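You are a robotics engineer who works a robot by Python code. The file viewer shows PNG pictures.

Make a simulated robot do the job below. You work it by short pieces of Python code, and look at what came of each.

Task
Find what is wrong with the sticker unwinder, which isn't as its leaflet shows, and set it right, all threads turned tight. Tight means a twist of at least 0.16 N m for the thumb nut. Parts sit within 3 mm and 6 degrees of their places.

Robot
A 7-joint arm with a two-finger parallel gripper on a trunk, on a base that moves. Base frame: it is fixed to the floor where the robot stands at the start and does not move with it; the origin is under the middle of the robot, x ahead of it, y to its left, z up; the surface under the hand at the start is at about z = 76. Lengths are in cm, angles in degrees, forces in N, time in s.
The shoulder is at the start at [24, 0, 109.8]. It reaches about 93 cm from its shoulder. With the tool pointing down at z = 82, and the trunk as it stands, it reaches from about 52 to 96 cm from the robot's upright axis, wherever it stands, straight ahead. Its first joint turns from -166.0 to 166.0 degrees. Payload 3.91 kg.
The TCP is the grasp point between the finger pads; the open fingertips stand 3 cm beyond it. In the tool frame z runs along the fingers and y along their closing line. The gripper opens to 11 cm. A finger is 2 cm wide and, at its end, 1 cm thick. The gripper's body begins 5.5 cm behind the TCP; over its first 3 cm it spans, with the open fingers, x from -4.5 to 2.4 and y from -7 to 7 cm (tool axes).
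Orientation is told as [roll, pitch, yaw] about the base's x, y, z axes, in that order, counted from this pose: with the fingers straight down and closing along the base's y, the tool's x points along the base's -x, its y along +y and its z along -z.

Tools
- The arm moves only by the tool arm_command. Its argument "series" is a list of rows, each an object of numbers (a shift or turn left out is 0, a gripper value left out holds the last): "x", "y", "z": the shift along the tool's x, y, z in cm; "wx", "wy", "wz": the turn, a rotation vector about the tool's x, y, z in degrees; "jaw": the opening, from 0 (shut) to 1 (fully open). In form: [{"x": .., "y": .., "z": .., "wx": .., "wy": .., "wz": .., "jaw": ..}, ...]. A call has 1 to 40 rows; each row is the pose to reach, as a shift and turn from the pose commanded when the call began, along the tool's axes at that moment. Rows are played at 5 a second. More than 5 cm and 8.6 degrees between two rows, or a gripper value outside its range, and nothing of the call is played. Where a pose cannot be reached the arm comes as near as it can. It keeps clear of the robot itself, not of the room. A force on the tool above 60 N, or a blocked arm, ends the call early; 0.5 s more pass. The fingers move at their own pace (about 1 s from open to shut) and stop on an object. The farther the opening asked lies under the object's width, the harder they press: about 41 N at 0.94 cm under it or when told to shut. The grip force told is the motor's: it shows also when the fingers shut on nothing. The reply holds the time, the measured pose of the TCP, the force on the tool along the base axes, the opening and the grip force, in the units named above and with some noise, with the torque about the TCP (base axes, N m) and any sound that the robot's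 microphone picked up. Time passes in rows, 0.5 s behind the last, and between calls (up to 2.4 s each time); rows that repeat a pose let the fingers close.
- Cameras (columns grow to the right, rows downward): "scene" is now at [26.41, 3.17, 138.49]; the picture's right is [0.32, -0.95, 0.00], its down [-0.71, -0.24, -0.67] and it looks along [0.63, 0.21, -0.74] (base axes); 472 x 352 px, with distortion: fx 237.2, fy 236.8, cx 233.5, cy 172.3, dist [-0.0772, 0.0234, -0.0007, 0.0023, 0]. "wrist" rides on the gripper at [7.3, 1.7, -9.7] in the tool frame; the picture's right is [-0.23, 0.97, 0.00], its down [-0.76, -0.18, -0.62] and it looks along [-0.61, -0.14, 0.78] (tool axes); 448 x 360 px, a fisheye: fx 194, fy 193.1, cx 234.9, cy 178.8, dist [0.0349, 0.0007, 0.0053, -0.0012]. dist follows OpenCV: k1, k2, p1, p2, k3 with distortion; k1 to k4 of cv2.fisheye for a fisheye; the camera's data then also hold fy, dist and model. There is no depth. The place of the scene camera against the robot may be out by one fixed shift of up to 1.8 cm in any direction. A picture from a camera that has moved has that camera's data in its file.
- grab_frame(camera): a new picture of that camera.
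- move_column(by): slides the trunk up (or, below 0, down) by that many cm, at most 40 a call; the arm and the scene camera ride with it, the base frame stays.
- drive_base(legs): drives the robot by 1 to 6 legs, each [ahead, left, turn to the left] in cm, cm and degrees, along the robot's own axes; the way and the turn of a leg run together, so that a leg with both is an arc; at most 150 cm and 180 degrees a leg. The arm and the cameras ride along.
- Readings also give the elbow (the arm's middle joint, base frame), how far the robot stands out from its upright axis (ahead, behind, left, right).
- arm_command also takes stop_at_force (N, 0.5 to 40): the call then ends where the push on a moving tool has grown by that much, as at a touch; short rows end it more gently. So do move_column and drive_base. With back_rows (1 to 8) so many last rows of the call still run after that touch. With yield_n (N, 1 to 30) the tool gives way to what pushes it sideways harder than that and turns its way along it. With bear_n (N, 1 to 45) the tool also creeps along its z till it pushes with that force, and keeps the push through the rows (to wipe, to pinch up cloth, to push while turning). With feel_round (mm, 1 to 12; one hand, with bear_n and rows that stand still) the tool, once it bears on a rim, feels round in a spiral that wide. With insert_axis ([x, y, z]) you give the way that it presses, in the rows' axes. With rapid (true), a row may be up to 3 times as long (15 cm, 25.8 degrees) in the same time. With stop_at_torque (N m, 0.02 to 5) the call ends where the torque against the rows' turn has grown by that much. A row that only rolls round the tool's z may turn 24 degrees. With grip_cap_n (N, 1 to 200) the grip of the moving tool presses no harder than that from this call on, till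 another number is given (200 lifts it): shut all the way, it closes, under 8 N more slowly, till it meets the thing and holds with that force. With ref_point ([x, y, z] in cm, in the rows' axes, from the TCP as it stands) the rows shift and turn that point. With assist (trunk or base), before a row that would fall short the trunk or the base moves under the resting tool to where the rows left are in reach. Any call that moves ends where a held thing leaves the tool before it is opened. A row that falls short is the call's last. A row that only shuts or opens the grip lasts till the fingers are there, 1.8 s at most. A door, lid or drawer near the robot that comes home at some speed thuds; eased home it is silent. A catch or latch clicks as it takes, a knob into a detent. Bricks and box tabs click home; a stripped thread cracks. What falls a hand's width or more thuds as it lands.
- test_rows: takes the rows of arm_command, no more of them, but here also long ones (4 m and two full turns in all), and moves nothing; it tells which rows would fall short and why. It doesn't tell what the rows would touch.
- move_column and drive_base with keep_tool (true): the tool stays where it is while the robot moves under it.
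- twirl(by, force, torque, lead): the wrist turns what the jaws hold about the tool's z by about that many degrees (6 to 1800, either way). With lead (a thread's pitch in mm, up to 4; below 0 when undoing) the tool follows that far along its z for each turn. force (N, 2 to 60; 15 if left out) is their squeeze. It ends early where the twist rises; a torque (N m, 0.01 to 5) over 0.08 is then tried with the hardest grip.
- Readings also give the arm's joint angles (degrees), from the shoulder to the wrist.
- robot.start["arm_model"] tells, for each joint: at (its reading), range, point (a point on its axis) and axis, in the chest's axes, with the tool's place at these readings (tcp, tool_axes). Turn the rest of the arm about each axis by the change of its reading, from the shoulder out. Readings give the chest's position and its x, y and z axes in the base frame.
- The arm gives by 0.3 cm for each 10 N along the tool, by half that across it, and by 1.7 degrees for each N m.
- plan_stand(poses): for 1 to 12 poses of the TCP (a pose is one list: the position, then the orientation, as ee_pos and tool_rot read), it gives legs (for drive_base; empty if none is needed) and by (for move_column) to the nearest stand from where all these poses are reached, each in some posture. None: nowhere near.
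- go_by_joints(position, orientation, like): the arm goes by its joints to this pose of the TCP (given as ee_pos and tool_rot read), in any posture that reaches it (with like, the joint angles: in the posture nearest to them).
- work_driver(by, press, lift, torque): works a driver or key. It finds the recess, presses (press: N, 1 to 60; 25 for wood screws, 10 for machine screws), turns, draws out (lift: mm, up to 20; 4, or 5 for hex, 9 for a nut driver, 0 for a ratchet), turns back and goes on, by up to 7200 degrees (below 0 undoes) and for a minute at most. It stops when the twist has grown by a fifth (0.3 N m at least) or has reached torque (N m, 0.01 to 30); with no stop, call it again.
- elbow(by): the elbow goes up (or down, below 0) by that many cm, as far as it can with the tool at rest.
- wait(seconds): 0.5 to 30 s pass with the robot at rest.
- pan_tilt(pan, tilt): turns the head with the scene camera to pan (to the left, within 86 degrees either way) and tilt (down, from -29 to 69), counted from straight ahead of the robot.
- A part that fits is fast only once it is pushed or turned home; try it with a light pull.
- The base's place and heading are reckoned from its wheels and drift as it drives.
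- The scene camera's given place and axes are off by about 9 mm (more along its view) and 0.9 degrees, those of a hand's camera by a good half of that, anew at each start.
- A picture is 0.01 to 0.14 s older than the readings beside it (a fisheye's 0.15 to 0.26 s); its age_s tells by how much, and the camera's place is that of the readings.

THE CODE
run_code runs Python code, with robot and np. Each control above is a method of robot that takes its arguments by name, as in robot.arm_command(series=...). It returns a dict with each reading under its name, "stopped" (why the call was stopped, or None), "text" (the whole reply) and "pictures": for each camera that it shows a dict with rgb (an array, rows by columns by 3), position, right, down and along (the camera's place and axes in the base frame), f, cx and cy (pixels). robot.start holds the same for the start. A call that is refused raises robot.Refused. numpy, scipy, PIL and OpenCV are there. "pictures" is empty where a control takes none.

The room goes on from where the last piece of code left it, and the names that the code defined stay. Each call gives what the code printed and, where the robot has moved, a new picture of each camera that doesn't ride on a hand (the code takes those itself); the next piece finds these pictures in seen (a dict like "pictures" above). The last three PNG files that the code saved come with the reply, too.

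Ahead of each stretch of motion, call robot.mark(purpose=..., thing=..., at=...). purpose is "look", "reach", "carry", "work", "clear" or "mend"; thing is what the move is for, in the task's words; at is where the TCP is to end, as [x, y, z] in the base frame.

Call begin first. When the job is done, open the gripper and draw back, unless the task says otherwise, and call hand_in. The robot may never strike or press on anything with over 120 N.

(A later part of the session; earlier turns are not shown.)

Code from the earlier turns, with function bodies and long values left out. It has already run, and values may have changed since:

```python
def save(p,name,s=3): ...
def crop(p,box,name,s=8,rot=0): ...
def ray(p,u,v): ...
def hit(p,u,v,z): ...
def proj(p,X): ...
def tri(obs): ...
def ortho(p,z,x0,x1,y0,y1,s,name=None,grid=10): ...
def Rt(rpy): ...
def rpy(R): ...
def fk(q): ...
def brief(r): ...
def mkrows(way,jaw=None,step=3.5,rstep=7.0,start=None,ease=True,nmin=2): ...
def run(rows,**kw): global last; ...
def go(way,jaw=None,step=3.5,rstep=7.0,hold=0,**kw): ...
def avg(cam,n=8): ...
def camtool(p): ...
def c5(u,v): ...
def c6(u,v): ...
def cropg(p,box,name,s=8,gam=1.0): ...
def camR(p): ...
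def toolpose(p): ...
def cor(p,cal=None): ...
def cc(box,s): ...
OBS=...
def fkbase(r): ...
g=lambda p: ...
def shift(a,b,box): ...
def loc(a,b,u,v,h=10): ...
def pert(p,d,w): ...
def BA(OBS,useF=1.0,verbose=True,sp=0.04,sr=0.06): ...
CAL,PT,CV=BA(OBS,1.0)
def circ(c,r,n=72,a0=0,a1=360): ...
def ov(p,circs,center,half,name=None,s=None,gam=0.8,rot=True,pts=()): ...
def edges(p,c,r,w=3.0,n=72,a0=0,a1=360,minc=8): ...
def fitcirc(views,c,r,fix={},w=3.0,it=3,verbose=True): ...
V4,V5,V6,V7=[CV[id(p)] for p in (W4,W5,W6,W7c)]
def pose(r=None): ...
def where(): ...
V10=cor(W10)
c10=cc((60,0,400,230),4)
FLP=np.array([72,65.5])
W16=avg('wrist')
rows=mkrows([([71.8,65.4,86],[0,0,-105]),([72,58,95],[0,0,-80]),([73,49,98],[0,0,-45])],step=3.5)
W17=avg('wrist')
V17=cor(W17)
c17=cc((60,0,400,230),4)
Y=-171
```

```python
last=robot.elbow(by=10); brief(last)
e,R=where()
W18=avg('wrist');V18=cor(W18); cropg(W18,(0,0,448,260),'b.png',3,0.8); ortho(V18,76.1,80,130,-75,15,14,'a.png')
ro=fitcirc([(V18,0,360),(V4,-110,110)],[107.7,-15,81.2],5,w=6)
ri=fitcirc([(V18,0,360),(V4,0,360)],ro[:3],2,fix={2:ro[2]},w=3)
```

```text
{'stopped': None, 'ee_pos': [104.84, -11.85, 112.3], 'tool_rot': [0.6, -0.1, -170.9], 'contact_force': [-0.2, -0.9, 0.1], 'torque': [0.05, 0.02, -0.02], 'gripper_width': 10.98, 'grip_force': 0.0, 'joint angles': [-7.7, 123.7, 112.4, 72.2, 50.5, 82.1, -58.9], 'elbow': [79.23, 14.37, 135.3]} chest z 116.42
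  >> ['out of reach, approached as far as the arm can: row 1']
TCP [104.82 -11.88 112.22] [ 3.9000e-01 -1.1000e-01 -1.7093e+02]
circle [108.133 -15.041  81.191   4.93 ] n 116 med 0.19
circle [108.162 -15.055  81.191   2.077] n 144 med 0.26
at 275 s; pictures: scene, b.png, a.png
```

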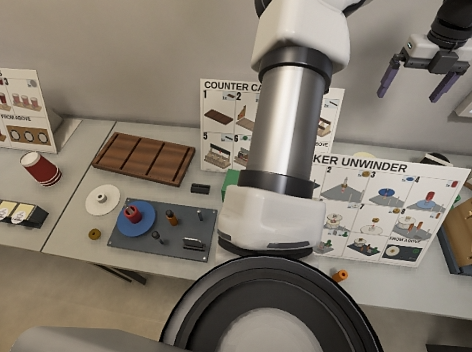

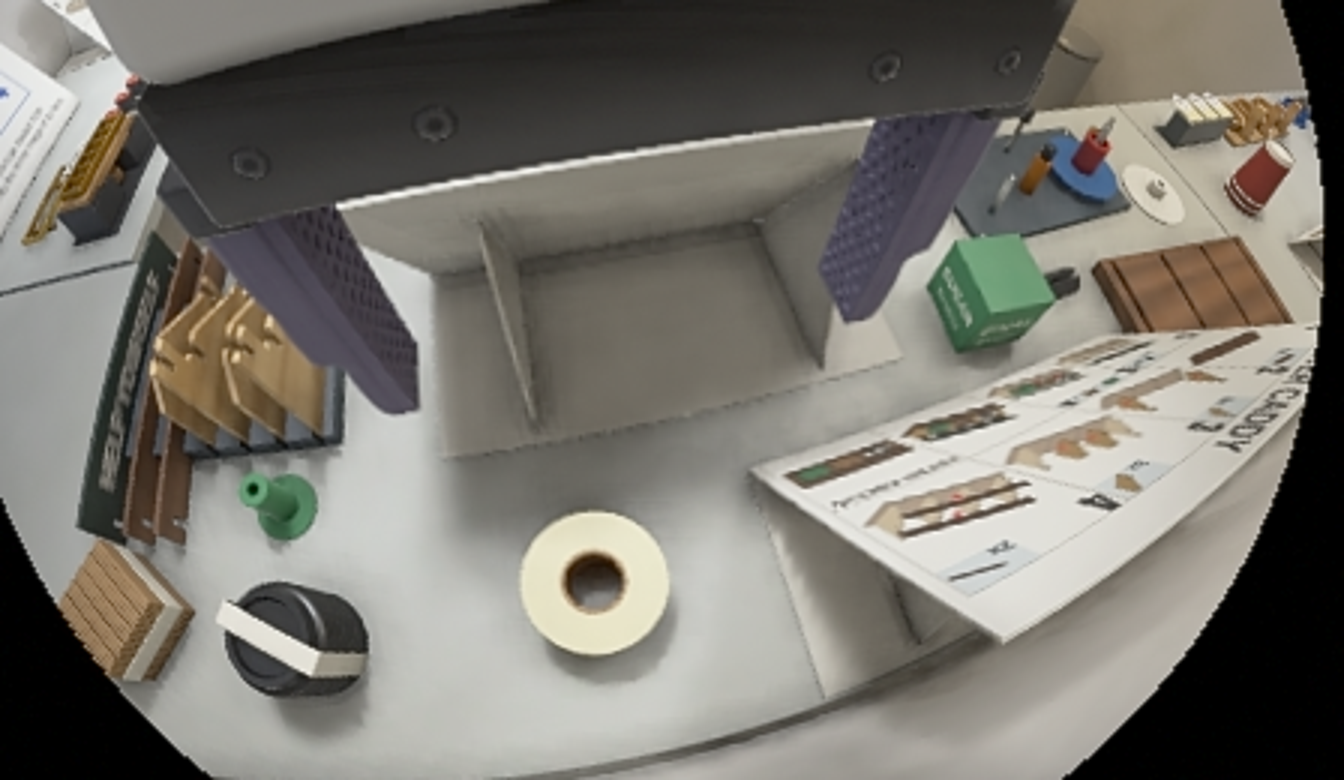

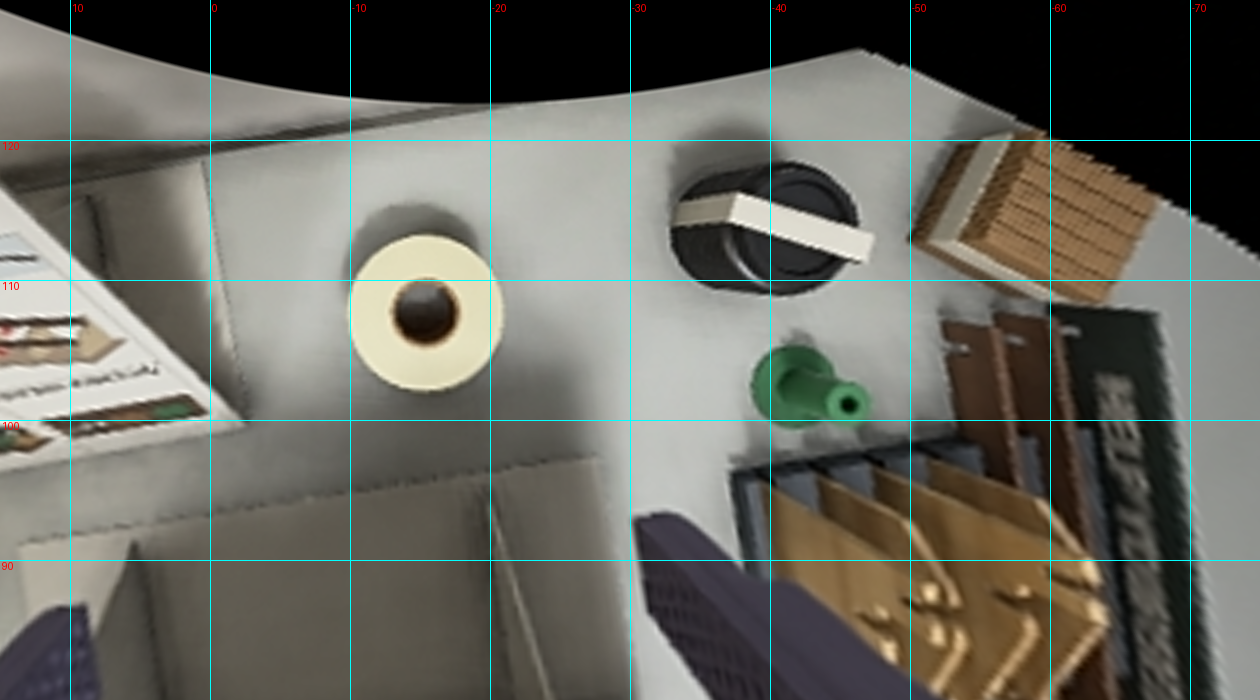

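```python
def clear_leaflet(r):
    e,R,pts=fkbase(r); A=np.array([86.6,12.6,102.6]);B=np.array([93.3,-29.6,102.6]); L=A+np.linspace(0,1,60)[:,None]*(B-A)
    out=[]
    for a,b in ((pts[1],pts[3]),(pts[3],pts[5])):
        Q=a+np.linspace(0,1,60)[:,None]*(b-a); out.append(np.linalg.norm(Q[:,None]-L[None],axis=2).min().round(1))
    print('axis distance to leaflet top: upper arm, forearm',out)
RL=np.array([108.14,-15.05])
go([([107.5,-14.5,104],[0,0,Y]),([*RL,95],[0,0,Y])],step=3.5); clear_leaflet(last)
```

```text
{'stopped': None, 'ee_pos': [108.19, -14.93, 95.12], 'tool_rot': [-0.2, 0.1, -170.9], 'contact_force': [0.0, 0.3, 0.0], 'torque': [-0.01, 0.01, 0.01], 'gripper_width': 10.98, 'grip_force': 0.0, 'joint angles': [-1.2, 102.1, 112.0, 64.5, 69.4, 76.2, -62.4], 'elbow': [84.52, 11.28, 123.01]} chest z 116.73
  >> ["joints allow a turn about the tool's z of: [230.0, -120.0]"]
axis distance to leaflet top: upper arm, forearm [np.float64(20.5), np.float64(18.2)]
at 277 s; pictures: scene
```

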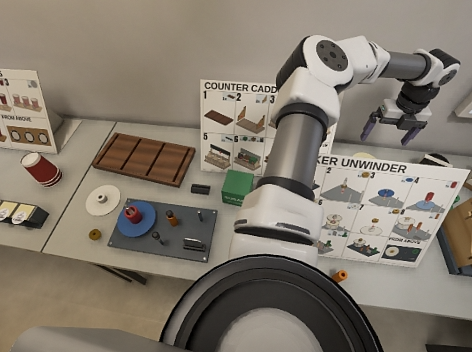

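```python
last=robot.elbow(by=6.5); brief(last)
go([([*RL,85.5],[0,0,Y])],step=2.5,hold=2); clear_leaflet(last)
e,R=where()
W19=avg('wrist');V=cor(W19)
a=fitcirc([(V,0,360)],ro[:3],ro[3],fix={2:ro[2]},w=4); print('roll in tool',R.T@(a[:3]-e))
a2=fitcirc([(V,0,360)],ro[:3],ro[3],fix={3:ro[3]},w=4); print('roll in tool',R.T@(a2[:3]-e))
cropg(W19,(60,0,400,230),'b.png',4,0.8)
```

```text
{'stopped': None, 'ee_pos': [108.26, -14.99, 95.13], 'tool_rot': [-0.1, 0.2, -170.8], 'contact_force': [-0.1, 0.7, 0.2], 'torque': [0.01, 0.01, -0.01], 'gripper_width': 10.98, 'grip_force': 0.0, 'joint angles': [8.4, 114.9, 140.3, 64.6, 40.8, 63.3, -52.9], 'elbow': [82.27, 6.2, 129.45]} chest z 116.6
{'stopped': None, 'ee_pos': [107.78, -15.18, 85.45], 'tool_rot': [0.2, 0.2, -171.4], 'contact_force': [0.3, 0.7, 0.1], 'torque': [0.03, -0.02, 0.01], 'gripper_width': 10.98, 'grip_force': 0.0, 'joint angles': [3.8, 100.7, 127.8, 63.0, 60.5, 62.9, -59.5], 'elbow': [84.65, 8.71, 120.91]} chest z 116.22
  >> ['mean force: [-0.09, -0.14, -0.22]', "joints allow a turn about the tool's z of: [230.0, -120.0]"]
axis distance to leaflet top: upper arm, forearm [np.float64(18.4), np.float64(12.9)]
TCP [107.9  -15.26  85.56] [ 1.6000e-01  1.5000e-01 -1.7133e+02]
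circle [108.203 -15.101  81.191   4.848] n 69 med 0.11
roll in tool [ 0.31007605 -0.12818888  4.36593875]
circle [108.089 -15.091  80.951   4.93 ] n 69 med 0.11
roll in tool [ 0.19835323 -0.15623829  4.60566519]
at 280 s; pictures: scene, b.png
```

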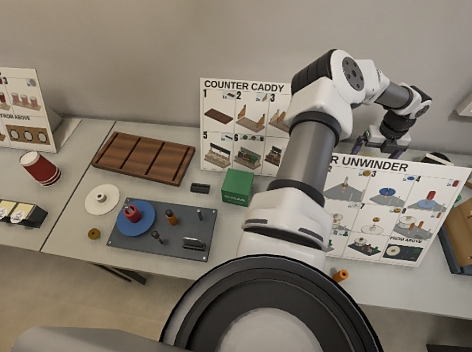

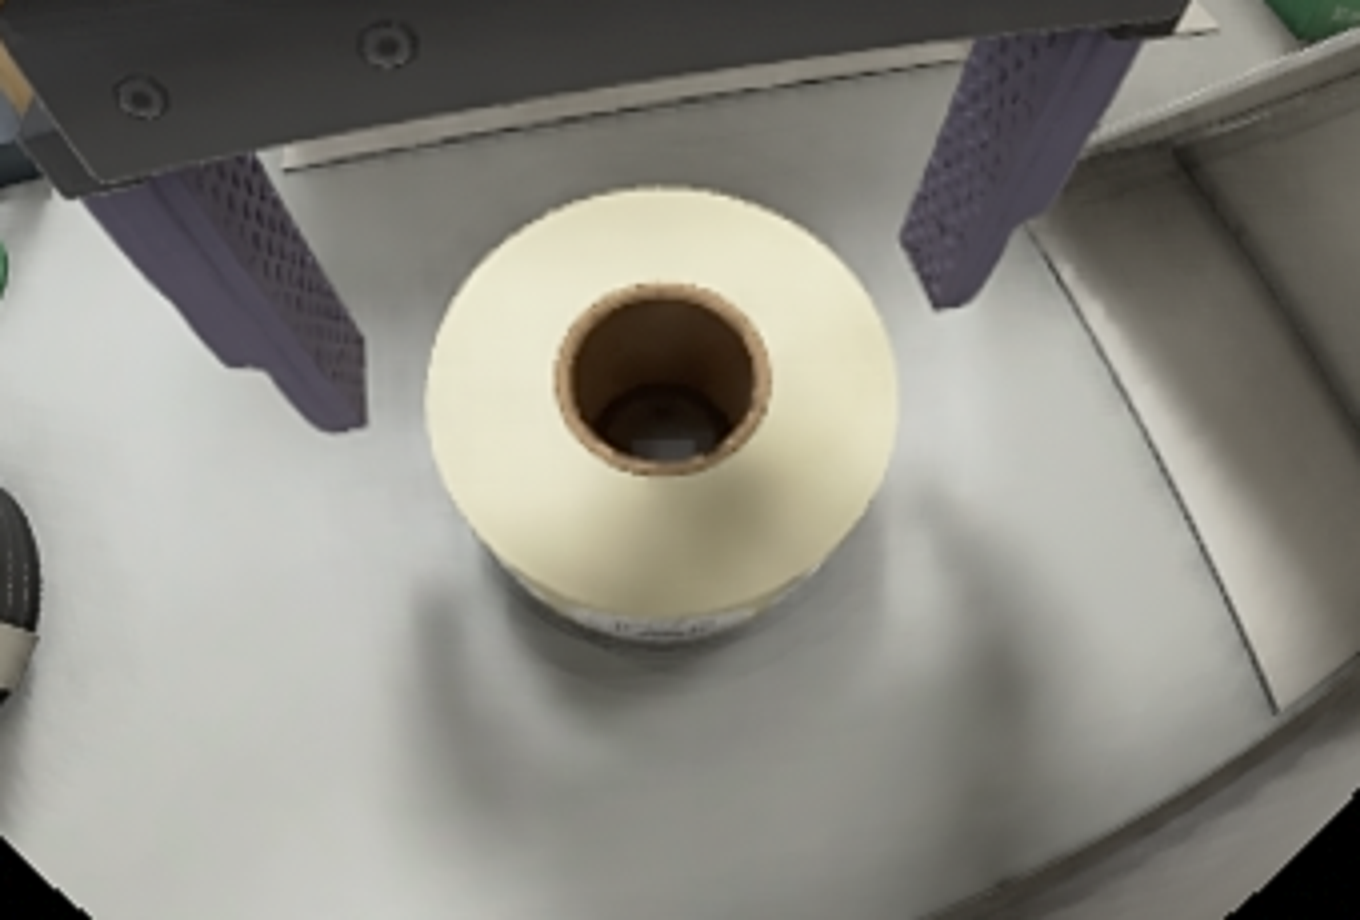

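```python
rows=[dict(x=0.25*min(1,k*2),y=-0.14*min(1,k*2),z=4.1*k) for k in (0.12,0.3,0.52,0.74,0.91,1.0)]
run(rows,stop_at_force=6); clear_leaflet(last)
if last['stopped'] is None:
    run([dict(jaw=0.83)])
    e,R=where()
    W20=avg('wrist');V=cor(W20)
    a=fitcirc([(V,-80,80),(V,140,230)],[108.15,-15.1,81.1],4.9,fix={3:4.9},w=4); print('roll in tool',R.T@(a[:3]-e))
    h=fitcirc([(V,0,360)],a[:3],2.3,fix={2:a[2]},w=2.5); print('core in tool',R.T@(h[:3]-e))
    h2=fitcirc([(V,0,360)],a[:3],1.97,fix={2:a[2]},w=1.2); print('core in tool',R.T@(h2[:3]-e))
    cropg(W20,(60,0,400,230),'b.png',4,0.8)
```

```text
{'stopped': None, 'ee_pos': [107.99, -14.92, 81.4], 'tool_rot': [0.2, 0.2, -171.4], 'contact_force': [1.0, -0.1, 0.5], 'torque': [0.04, 0.02, -0.03], 'gripper_width': 10.98, 'grip_force': 0.1, 'joint angles': [4.4, 95.8, 127.3, 59.8, 63.7, 61.7, -59.1], 'elbow': [85.03, 8.27, 117.27]} chest z 116.02
  >> ["joints allow a turn about the tool's z of: [230.0, -120.0]"]
axis distance to leaflet top: upper arm, forearm [np.float64(15.1), np.float64(10.1)]
{'stopped': None, 'ee_pos': [107.99, -14.92, 81.38], 'tool_rot': [0.2, 0.2, -171.4], 'contact_force': [0.0, 0.9, 0.3], 'torque': [-0.08, -0.1, -0.04], 'gripper_width': 9.94, 'grip_force': 34.4, 'joint angles': [4.4, 95.8, 127.3, 59.8, 63.7, 61.7, -59.1], 'elbow': [85.03, 8.27, 117.27]} chest z 116.02
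  >> ['mean force: [-0.06, -0.13, -0.05]', "joints allow a turn about the tool's z of: [230.0, -120.0]"]
TCP [108.08 -14.97  81.38] [ 1.5000e-01  1.8000e-01 -1.7127e+02]
circle [108.147 -15.012  80.945   4.9  ] n 29 med 0.11
roll in tool [0.06057465 0.05069071 0.43753697]
circle [108.161 -15.004  80.945   2.233] n 72 med 0.12
core in tool [0.07636745 0.04508799 0.43757321]
circle [108.234 -15.011  80.945   1.896] n 70 med 0.13
core in tool [0.14726237 0.06300783 0.43784921]
at 283 s; pictures: scene, b.png
```

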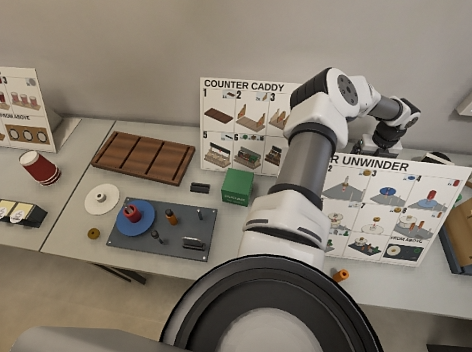

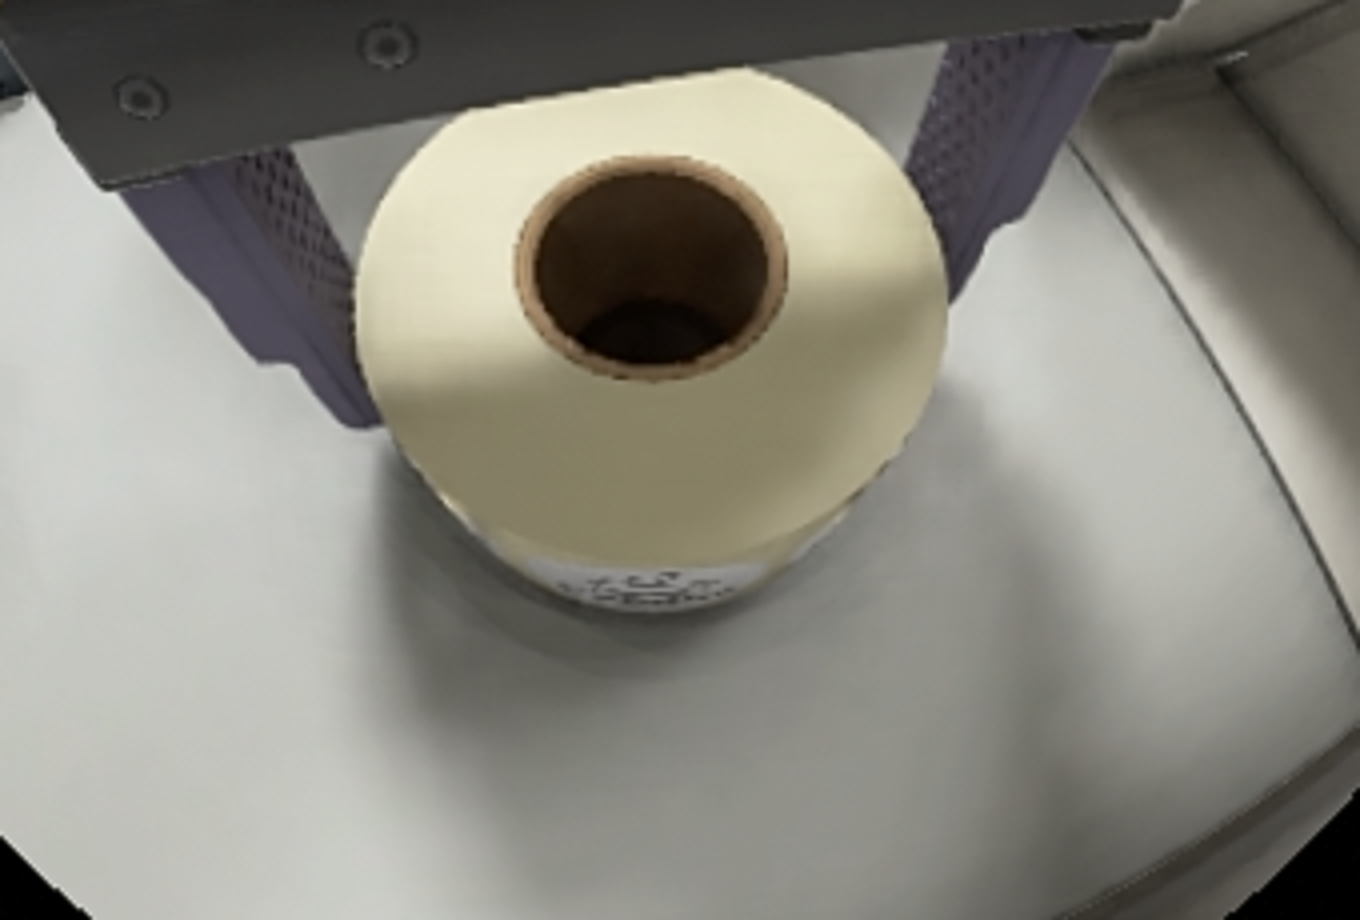

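```python
a=fitcirc([(V,-80,80),(V,140,230)],a[:3],5.0,fix={3:5.0},w=3); RIN=R.T@(a[:3]-e); print('roll in tool',RIN)
SP=np.array([68.85,49.97])
robot.mark(purpose='carry',thing='sticker roll',at=[*SP,83.6])
go([([108,-15,88],[0,0,Y]),([107,-14,102],[0,0,Y]),([102,-9,112.5],[0,0,Y]),([88,15,113.5],[0,0,Y]),([74,42,106],[0,0,Y]),([69,49.8,98],[0,0,Y]),([*SP,93.6],[0,0,Y])],step=3.8,hold=2)
e,R=where()
W21=avg('wrist');V=cor(W21); cropg(W21,(30,0,430,230),'b.png',4,0.8)
a=fitcirc([(V,-80,80),(V,140,230)],e+R@RIN,5.0,fix={3:5.0},w=3); print('roll in tool',R.T@(a[:3]-e))
```

```text
circle [108.003 -15.002  80.732   5.   ] n 29 med 0.11
roll in tool [-0.08103526  0.01908034  0.64978719]
{'stopped': None, 'ee_pos': [69.05, 50.21, 93.6], 'tool_rot': [0.0, -0.3, -171.1], 'contact_force': [0.2, -0.3, -2.3], 'torque': [0.02, 0.02, -0.01], 'gripper_width': 9.94, 'grip_force': 34.4, 'joint angles': [-115.4, 88.2, 92.2, 115.1, 92.5, 89.1, -3.7], 'elbow': [33.63, 43.48, 115.22]} chest z 116.11
  >> ['mean force: [-0.16, 0.09, -2.64]', "joints allow a turn about the tool's z of: [170.0, -170.0]"]
TCP [69.15 50.17 93.67] [-1.2000e-01 -2.6000e-01 -1.7095e+02]
circle [69.077 50.15  93.013  5.   ] n 34 med 0.19
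roll in tool [-0.07522267  0.01285539  0.65411786]
at 289 s; pictures: scene, b.png
```

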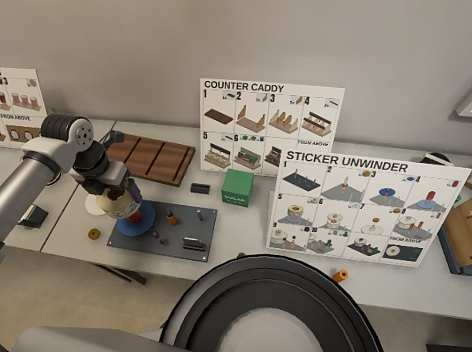

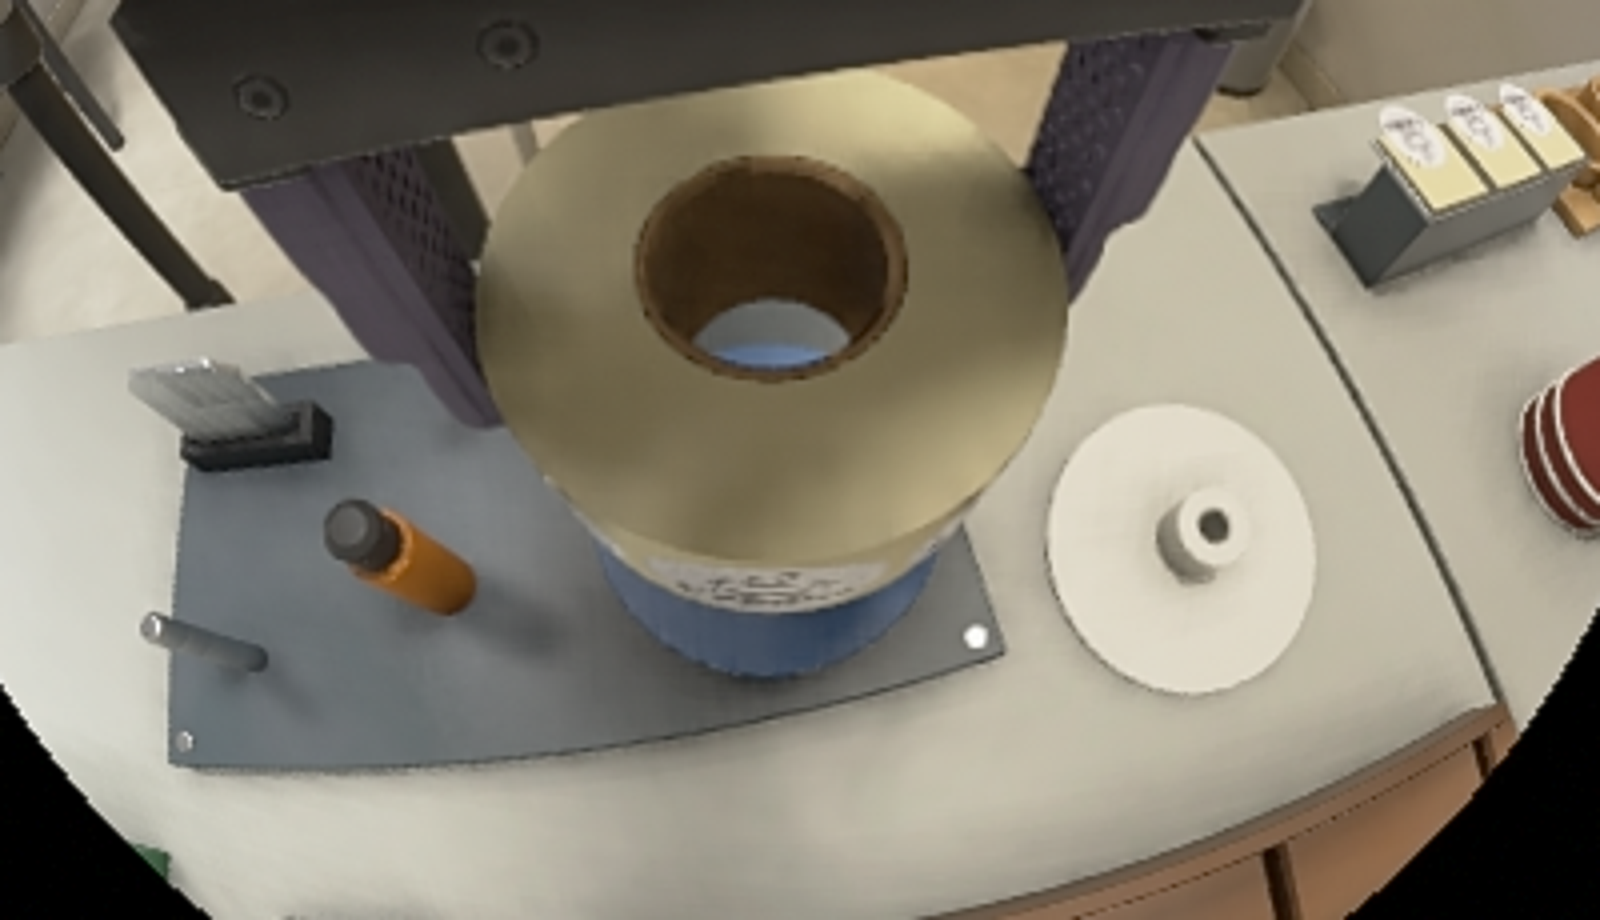

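```python
b=fitcirc([(V,-65,80)],[*SP,78.2],5.82,fix={2:78.2,3:5.82},w=3)
c21=cc((30,0,430,230),4)
print(hit(V,*c21(975,637),76.8),hit(V,*c21(184,741),76.8))
d=b[:2]-a[:2]; print('shift',d)
tgt=e[:2]+(d+(SP-a[:2]))/2
go([([*tgt,92],[0,0,Y]),([*tgt,89.8],[0,0,Y])],step=1.2,hold=2)
e,R=where()
W22=avg('wrist');V=cor(W22); cropg(W22,(30,0,430,230),'b.png',4,0.8)
b=fitcirc([(V,-50,70)],[*SP,78.2],5.82,fix={2:78.2,3:5.82},w=3); print('roll centre',e+R@(RIN+[0,0,4.6]))
```

```text
circle [68.767 50.107 78.2    5.82 ] n 27 med 0.21
[73.90483704 56.54625046 76.8       ] [78.4210247  28.36359037 76.8       ]
shift [-0.30958276 -0.04262297]
{'stopped': None, 'ee_pos': [68.62, 49.87, 89.75], 'tool_rot': [0.0, -0.3, -171.1], 'contact_force': [0.1, -0.5, -2.6], 'torque': [0.02, -0.03, -0.03], 'gripper_width': 9.94, 'grip_force': 34.0, 'joint angles': [-116.0, 84.1, 96.2, 115.0, 98.0, 87.2, -3.5], 'elbow': [33.53, 42.95, 112.77]} chest z 116.65
  >> ['mean force: [0.3, 0.0, -3.31]', "joints allow a turn about the tool's z of: [170.0, -170.0]"]
TCP [68.79 49.86 89.84] [ 8.0000e-02 -2.4000e-01 -1.7087e+02]
circle [68.723 49.929 78.2    5.82 ] n 23 med 0.34
roll centre [68.69220212 49.81719255 84.58931233]
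at 291 s; pictures: scene, b.png
```

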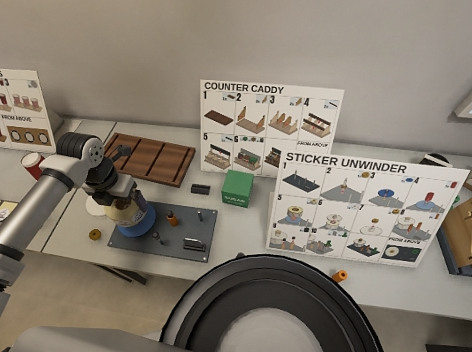

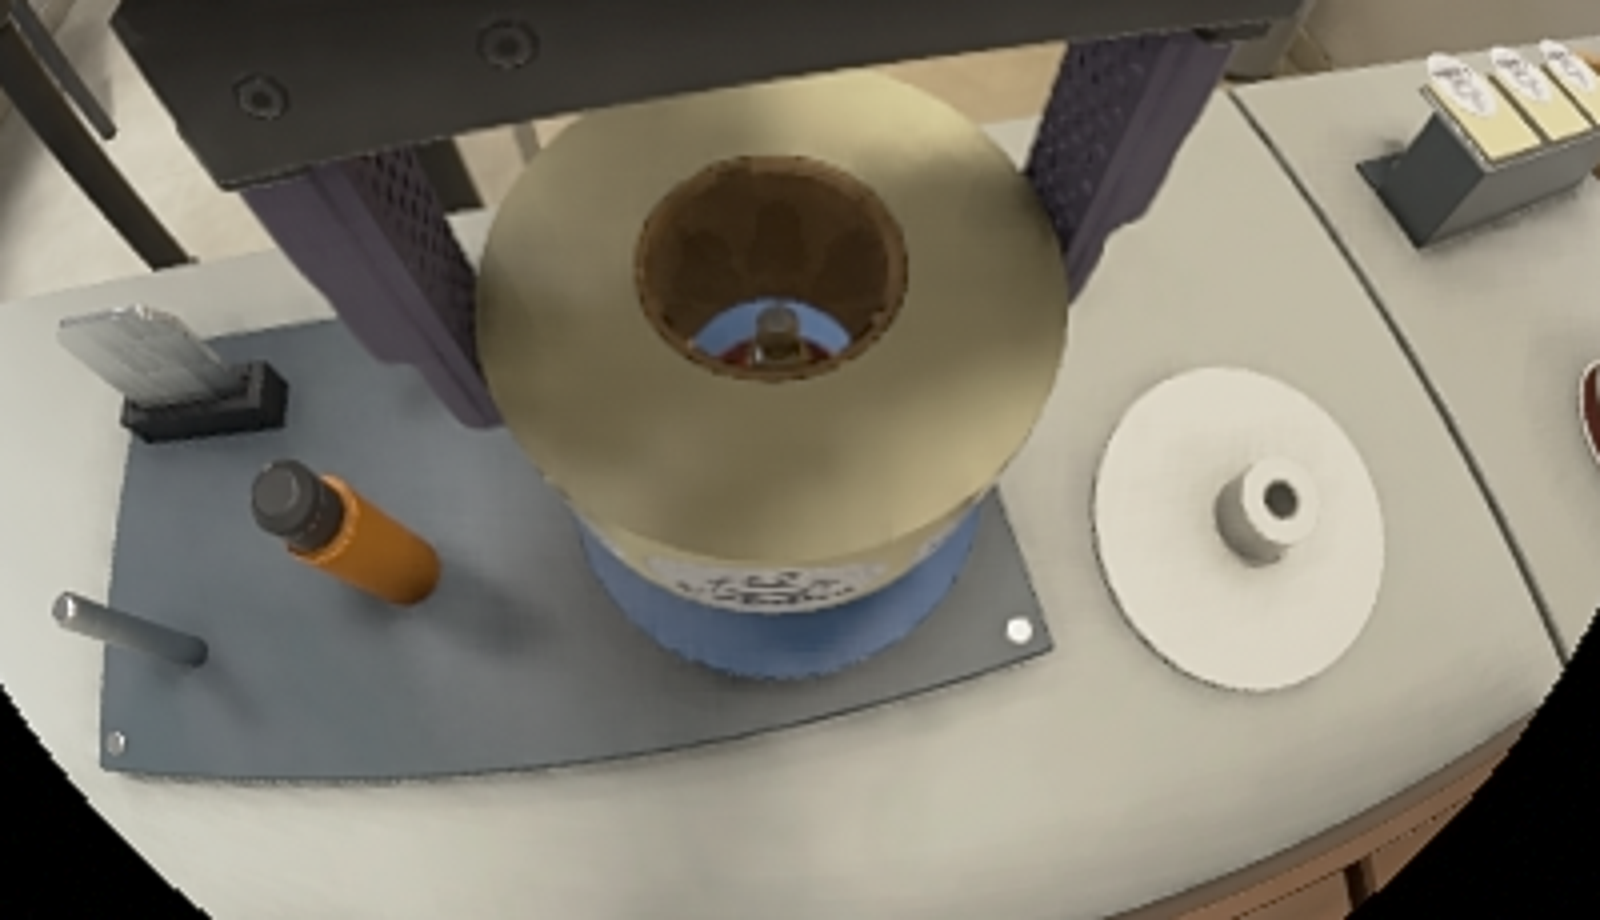

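```python
t=hit(V,*c21(777,321),87.15); print('tip',t)
rc=e+R@(RIN+[0,0,4.6]); d=np.r_[(t[:2]+b[:2])/2-rc[:2],0]; d=np.clip(d,-.15,.15); dt=R.T@d; print(d)
rows=[]
for z in (0.2,0.5,0.8,1.1,1.4,1.8,2.3,2.8,3.3,3.8,4.3,4.8,5.3,5.7,6.0,6.3,6.6,6.9):
    v=dt+R.T@np.array([0,0,-z]); rows.append(dict(x=v[0],y=v[1],z=v[2]))
run(rows,stop_at_force=6)
e,R=where()
W23=avg('wrist');V=cor(W23); cropg(W23,(30,0,430,230),'b.png',4,0.8)
```

```text
tip [68.78397873 49.92774649 87.15      ]
[0.06118617 0.11125019 0.        ]
{'stopped': "stopped in row 16: the force on the tool changed by as much as was asked; the commanded pose now lies on the row's line, as far along as the tool got", 'ee_pos': [68.77, 50.18, 84.05], 'tool_rot': [0.0, -0.3, -171.1], 'contact_force': [0.6, 0.1, -2.7], 'torque': [0.0, 0.02, -0.02], 'gripper_width': 9.94, 'grip_force': 34.5, 'joint angles': [-115.3, 80.7, 102.2, 112.2, 103.3, 82.7, -2.8], 'elbow': [33.63, 42.83, 109.91]} chest z 116.64
  >> ["joints allow a turn about the tool's z of: [170.0, -180.0]", "stopped in row 16: the force on the tool changed by as much as was asked; the commanded pose now lies on the row's line, as far along as the tool got"]
TCP [68.92 50.09 84.18] [   0.     -0.3  -170.85]
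at 295 s; pictures: scene, b.png
```

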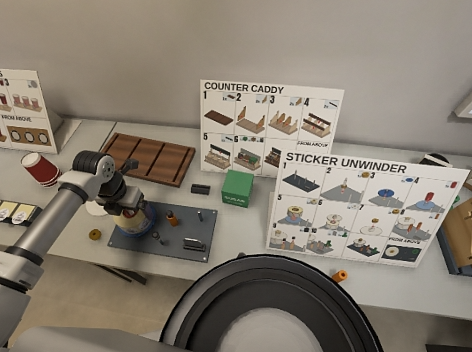

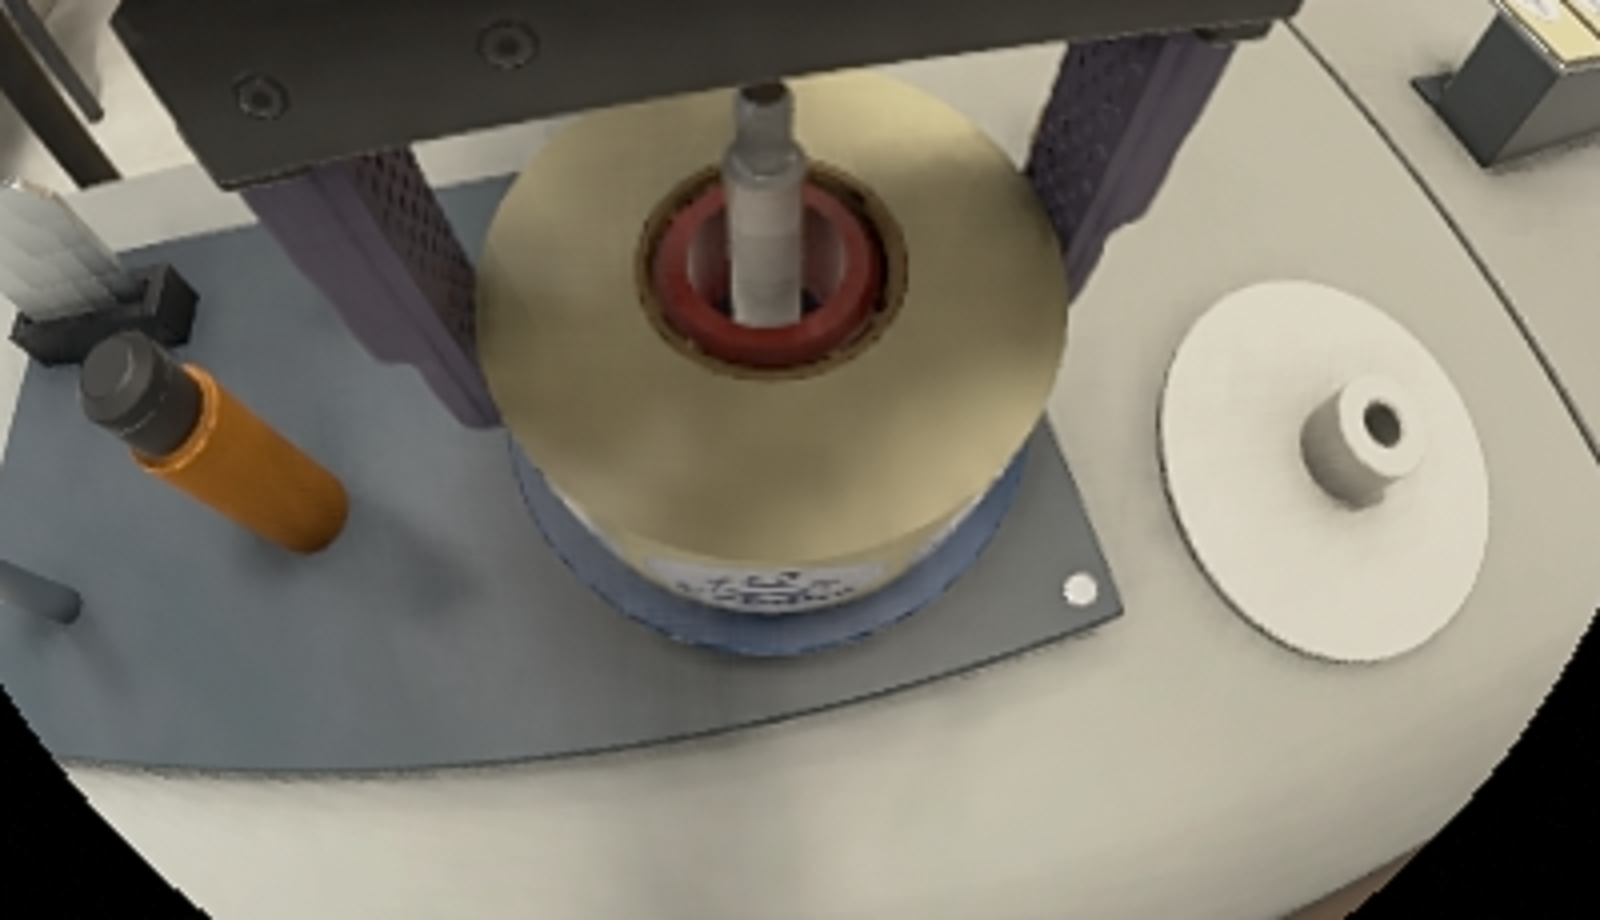

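```python
run([dict(z=0.15),dict(z=0.25),dict(z=0.25),dict(z=0.25)])
where()
robot.mark(purpose='clear',thing='sticker roll',at=[*SP,92])
run([dict(jaw=1.0)])
W24=avg('wrist');V24=cor(W24); e,R=toolpose(W24)
fitcirc([(V24,-80,80),(V24,140,230)],e+R@RIN,5.0,fix={3:5.0},w=3)
f1=fitcirc([(V24,0,360),(cor(W22),0,360),(cor(W21),0,360)],[71.8,65.6,76.3],5.82,fix={3:5.82},w=4)
cropg(W24,(30,0,430,230),'b.png',4,0.8)
```

```text
{'stopped': None, 'ee_pos': [68.8, 50.2, 84.05], 'tool_rot': [0.1, -0.4, -171.0], 'contact_force': [-2.4, -0.3, 5.7], 'torque': [-0.06, 0.07, -0.01], 'gripper_width': 9.94, 'grip_force': 33.9, 'joint angles': [-115.1, 80.7, 102.2, 111.9, 103.2, 82.8, -2.7], 'elbow': [33.8, 42.85, 110.05]} chest z 116.82
  >> ['mean force: [-2.09, -0.65, 4.53]', "joints allow a turn about the tool's z of: [170.0, -180.0]"]
TCP [68.91 50.1  84.04] [ 3.0000e-02 -3.9000e-01 -1.7092e+02]
{'stopped': None, 'ee_pos': [68.81, 50.19, 84.06], 'tool_rot': [0.0, -0.4, -171.0], 'contact_force': [0.3, -0.4, -1.0], 'torque': [0.02, 0.03, 0.0], 'gripper_width': 10.99, 'grip_force': 0.1, 'joint angles': [-115.2, 80.7, 102.2, 112.1, 103.3, 82.6, -2.8], 'elbow': [33.63, 42.9, 109.92]} chest z 116.8
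  >> ['mean force: [0.02, -0.13, -0.93]', "joints allow a turn about the tool's z of: [170.0, -180.0]"]
circle [68.879 50.017 83.474  5.   ] n 28 med 0.16
circle [71.774 65.765 75.961  5.82 ] n 216 med 0.11
at 297 s; pictures: scene, b.png
```

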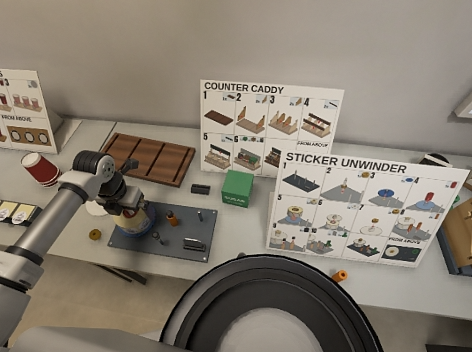

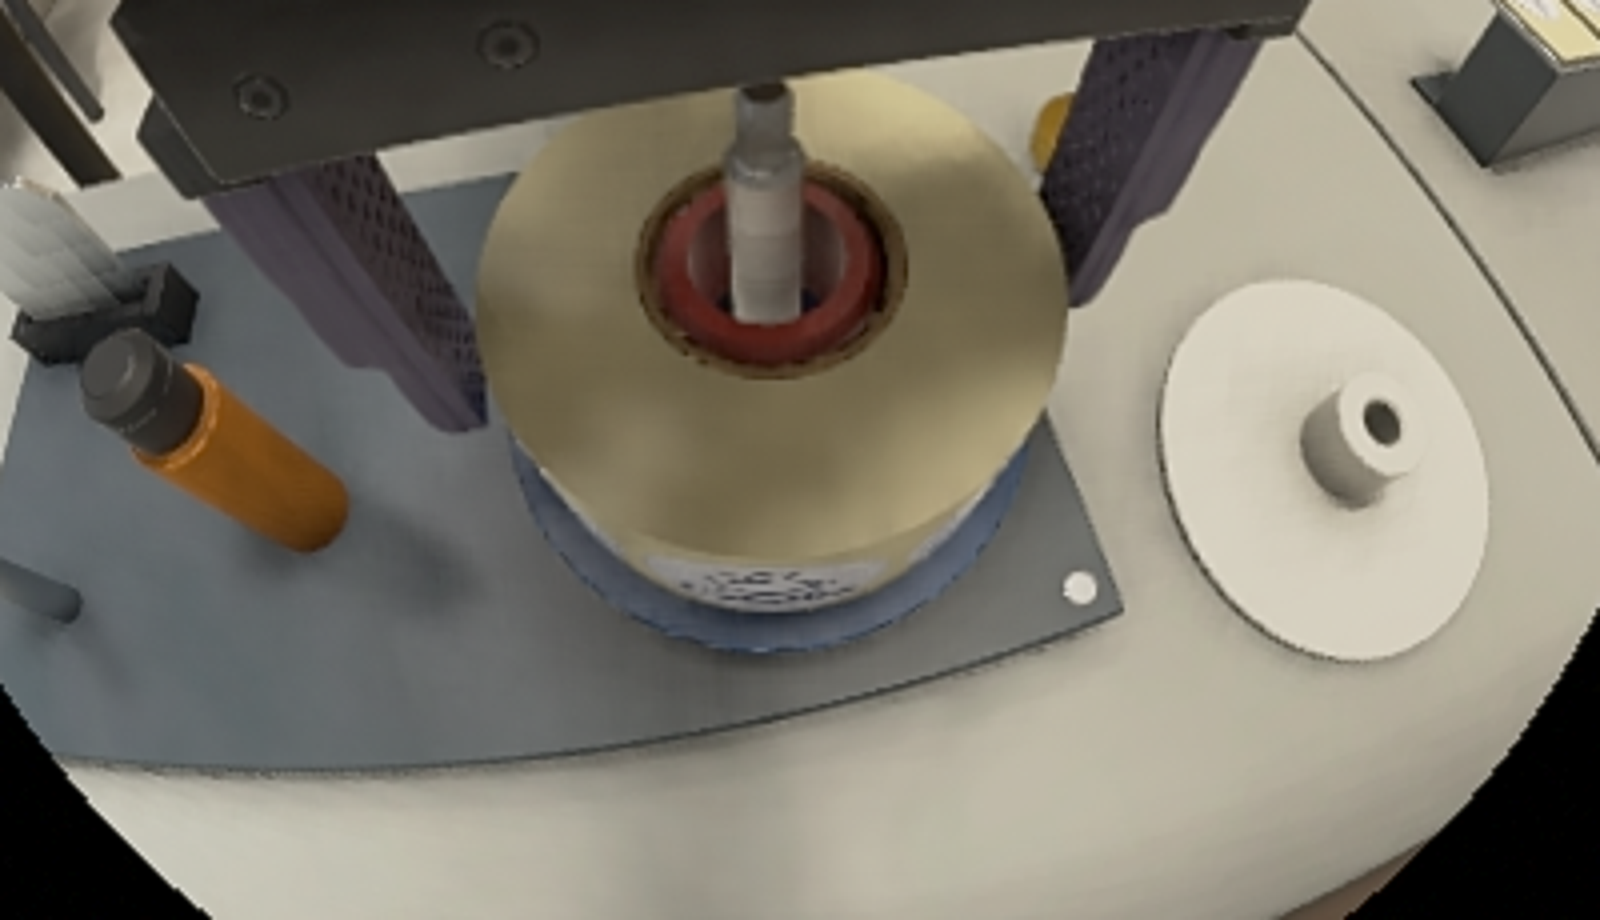

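```python
FLP=np.array([71.8,65.68])
robot.mark(purpose='reach',thing='white flange',at=[*FLP,79.8])
rows=mkrows([([68.9,50.1,88.5],[0,0,Y]),([69.3,52.5,92.3],[0,0,Y]),([71.4,63.5,90.5],[0,0,Y]),([*FLP,85],[0,0,Y]),([*FLP,80.0],[0,0,Y])],step=3)
for i,r_ in enumerate(rows): r_['jaw']=1.0 if i<4 else 0.45
run(rows+[rows[-1]]*2)
e,R=where()
W25=avg('wrist');V=cor(W25)
b=fitcirc([(V,-90,130),(V,165,215)],[*FLP,76.3],5.82,fix={3:5.82},w=4); print('flange in tool',R.T@(b[:3]-e))
cropg(W25,(60,0,400,230),'b.png',4,0.8)
```

```text
{'stopped': None, 'ee_pos': [71.8, 65.77, 79.7], 'tool_rot': [0.1, 0.2, -171.5], 'contact_force': [-1.1, 0.7, 0.5], 'torque': [0.0, 0.03, -0.03], 'gripper_width': 4.91, 'grip_force': 0.0, 'joint angles': [-100.2, 77.7, 99.4, 73.4, 99.1, 77.4, 21.3], 'elbow': [43.1, 45.39, 108.66]} chest z 116.78
  >> ['mean force: [0.13, 0.04, -0.39]', "joints allow a turn about the tool's z of: [150.0, -200.0]"]
TCP [71.69 65.78 79.83] [-1.0000e-02  1.8000e-01 -1.7142e+02]
circle [71.652 65.68  76.146  5.82 ] n 48 med 0.24
flange in tool [-0.06841483  0.08963097  3.68140591]
at 300 s; pictures: scene, b.png
```

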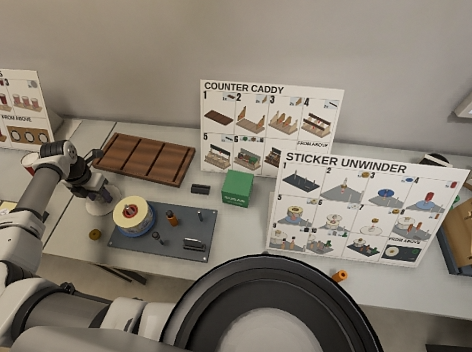

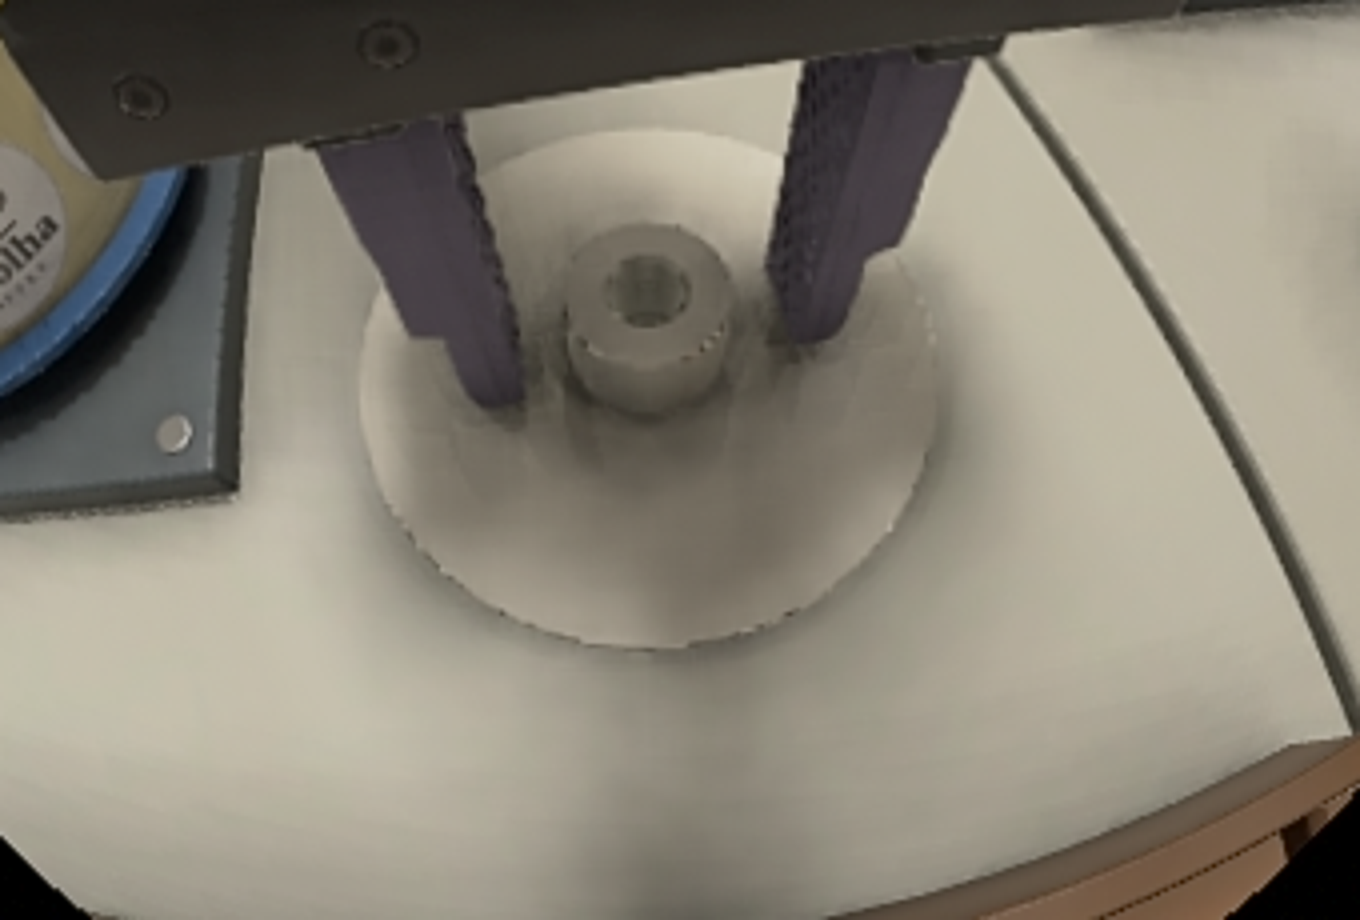

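```python
run([dict(jaw=0.19)])
robot.mark(purpose='carry',thing='white flange',at=[68.8,49.96,87.5])
SP=np.array([68.82,49.96])
go([([71.7,65.7,87],[0,0,Y]),([71.2,62.5,93],[0,0,Y]),([69.1,51.8,93.8],[0,0,Y]),([*SP,91.8],[0,0,Y])],step=3,hold=2)
e,R=where()
W26=avg('wrist');V=cor(W26)
b=fitcirc([(V,-90,130),(V,165,215)],e+R@[-0.07,0,3.68],5.82,fix={3:5.82},w=3); FIN=R.T@(b[:3]-e); print('flange in tool',FIN)
cropg(W26,(30,0,430,230),'b.png',4,0.8)
def blob(p,X,rad=5):
    uv=proj(p,X)[0]; G=g(p); u0,v0=int(round(uv[0])),int(round(uv[1]))
    for _ in range(2):
        A=G[v0-rad:v0+rad+1,u0-rad:u0+rad+1]; bg=np.median(np.r_[A[0],A[-1],A[:,0],A[:,-1]]); w=np.clip((A-bg)/(A.max()-bg)-0.3,0,0.4)
        yy,xx=np.mgrid[-rad:rad+1,-rad:rad+1]; u,v=u0+(w*xx).sum()/w.sum(),v0+(w*yy).sum()/w.sum(); u0,v0=int(round(u)),int(round(v))
    return hit(p,u,v,X[2])
for Vv in (cor(W21),cor(W22),V24,V): print(blob(Vv,[74,56.5,76.9],6))
print('shoulder W24',hit(V24,*c21(764,160),86.05),'tip',hit(V24,*c21(764,93),87.15))
```

```text
{'stopped': None, 'ee_pos': [71.8, 65.77, 79.7], 'tool_rot': [0.1, 0.2, -171.5], 'contact_force': [-0.5, 0.2, 0.5], 'torque': [0.01, -0.06, -0.01], 'gripper_width': 2.9, 'grip_force': 32.2, 'joint angles': [-100.2, 77.7, 99.4, 73.3, 99.1, 77.5, 21.4], 'elbow': [43.1, 45.39, 108.66]} chest z 116.78
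  >> ['mean force: [0.07, -0.25, 0.18]', "joints allow a turn about the tool's z of: [150.0, -200.0]"]
{'stopped': None, 'ee_pos': [68.78, 49.96, 91.78], 'tool_rot': [0.2, 0.2, -171.0], 'contact_force': [0.1, -0.1, -0.5], 'torque': [-0.01, 0.01, -0.02], 'gripper_width': 2.9, 'grip_force': 32.5, 'joint angles': [-116.1, 87.2, 94.0, 115.7, 94.1, 87.4, -3.7], 'elbow': [33.09, 43.03, 113.97]} chest z 115.94
  >> ['mean force: [-0.07, -0.35, -0.92]', "joints allow a turn about the tool's z of: [170.0, -170.0]"]
TCP [68.9  49.85 91.72] [ 7.0000e-02  1.2000e-01 -1.7088e+02]
circle [68.915 49.841 88.093  5.82 ] n 47 med 0.22
flange in tool [0.00417873 0.00771288 3.62930156]
[73.93060849 56.6060662  76.9       ]
[73.91096255 56.52208484 76.9       ]
[73.91270116 56.51918262 76.9       ]
[73.9306414  56.51681404 76.9       ]
shoulder W24 [69.06821711 49.9370072  86.05      ] tip [68.88970635 49.96020401 87.15      ]
at 304 s; pictures: scene, b.png
```

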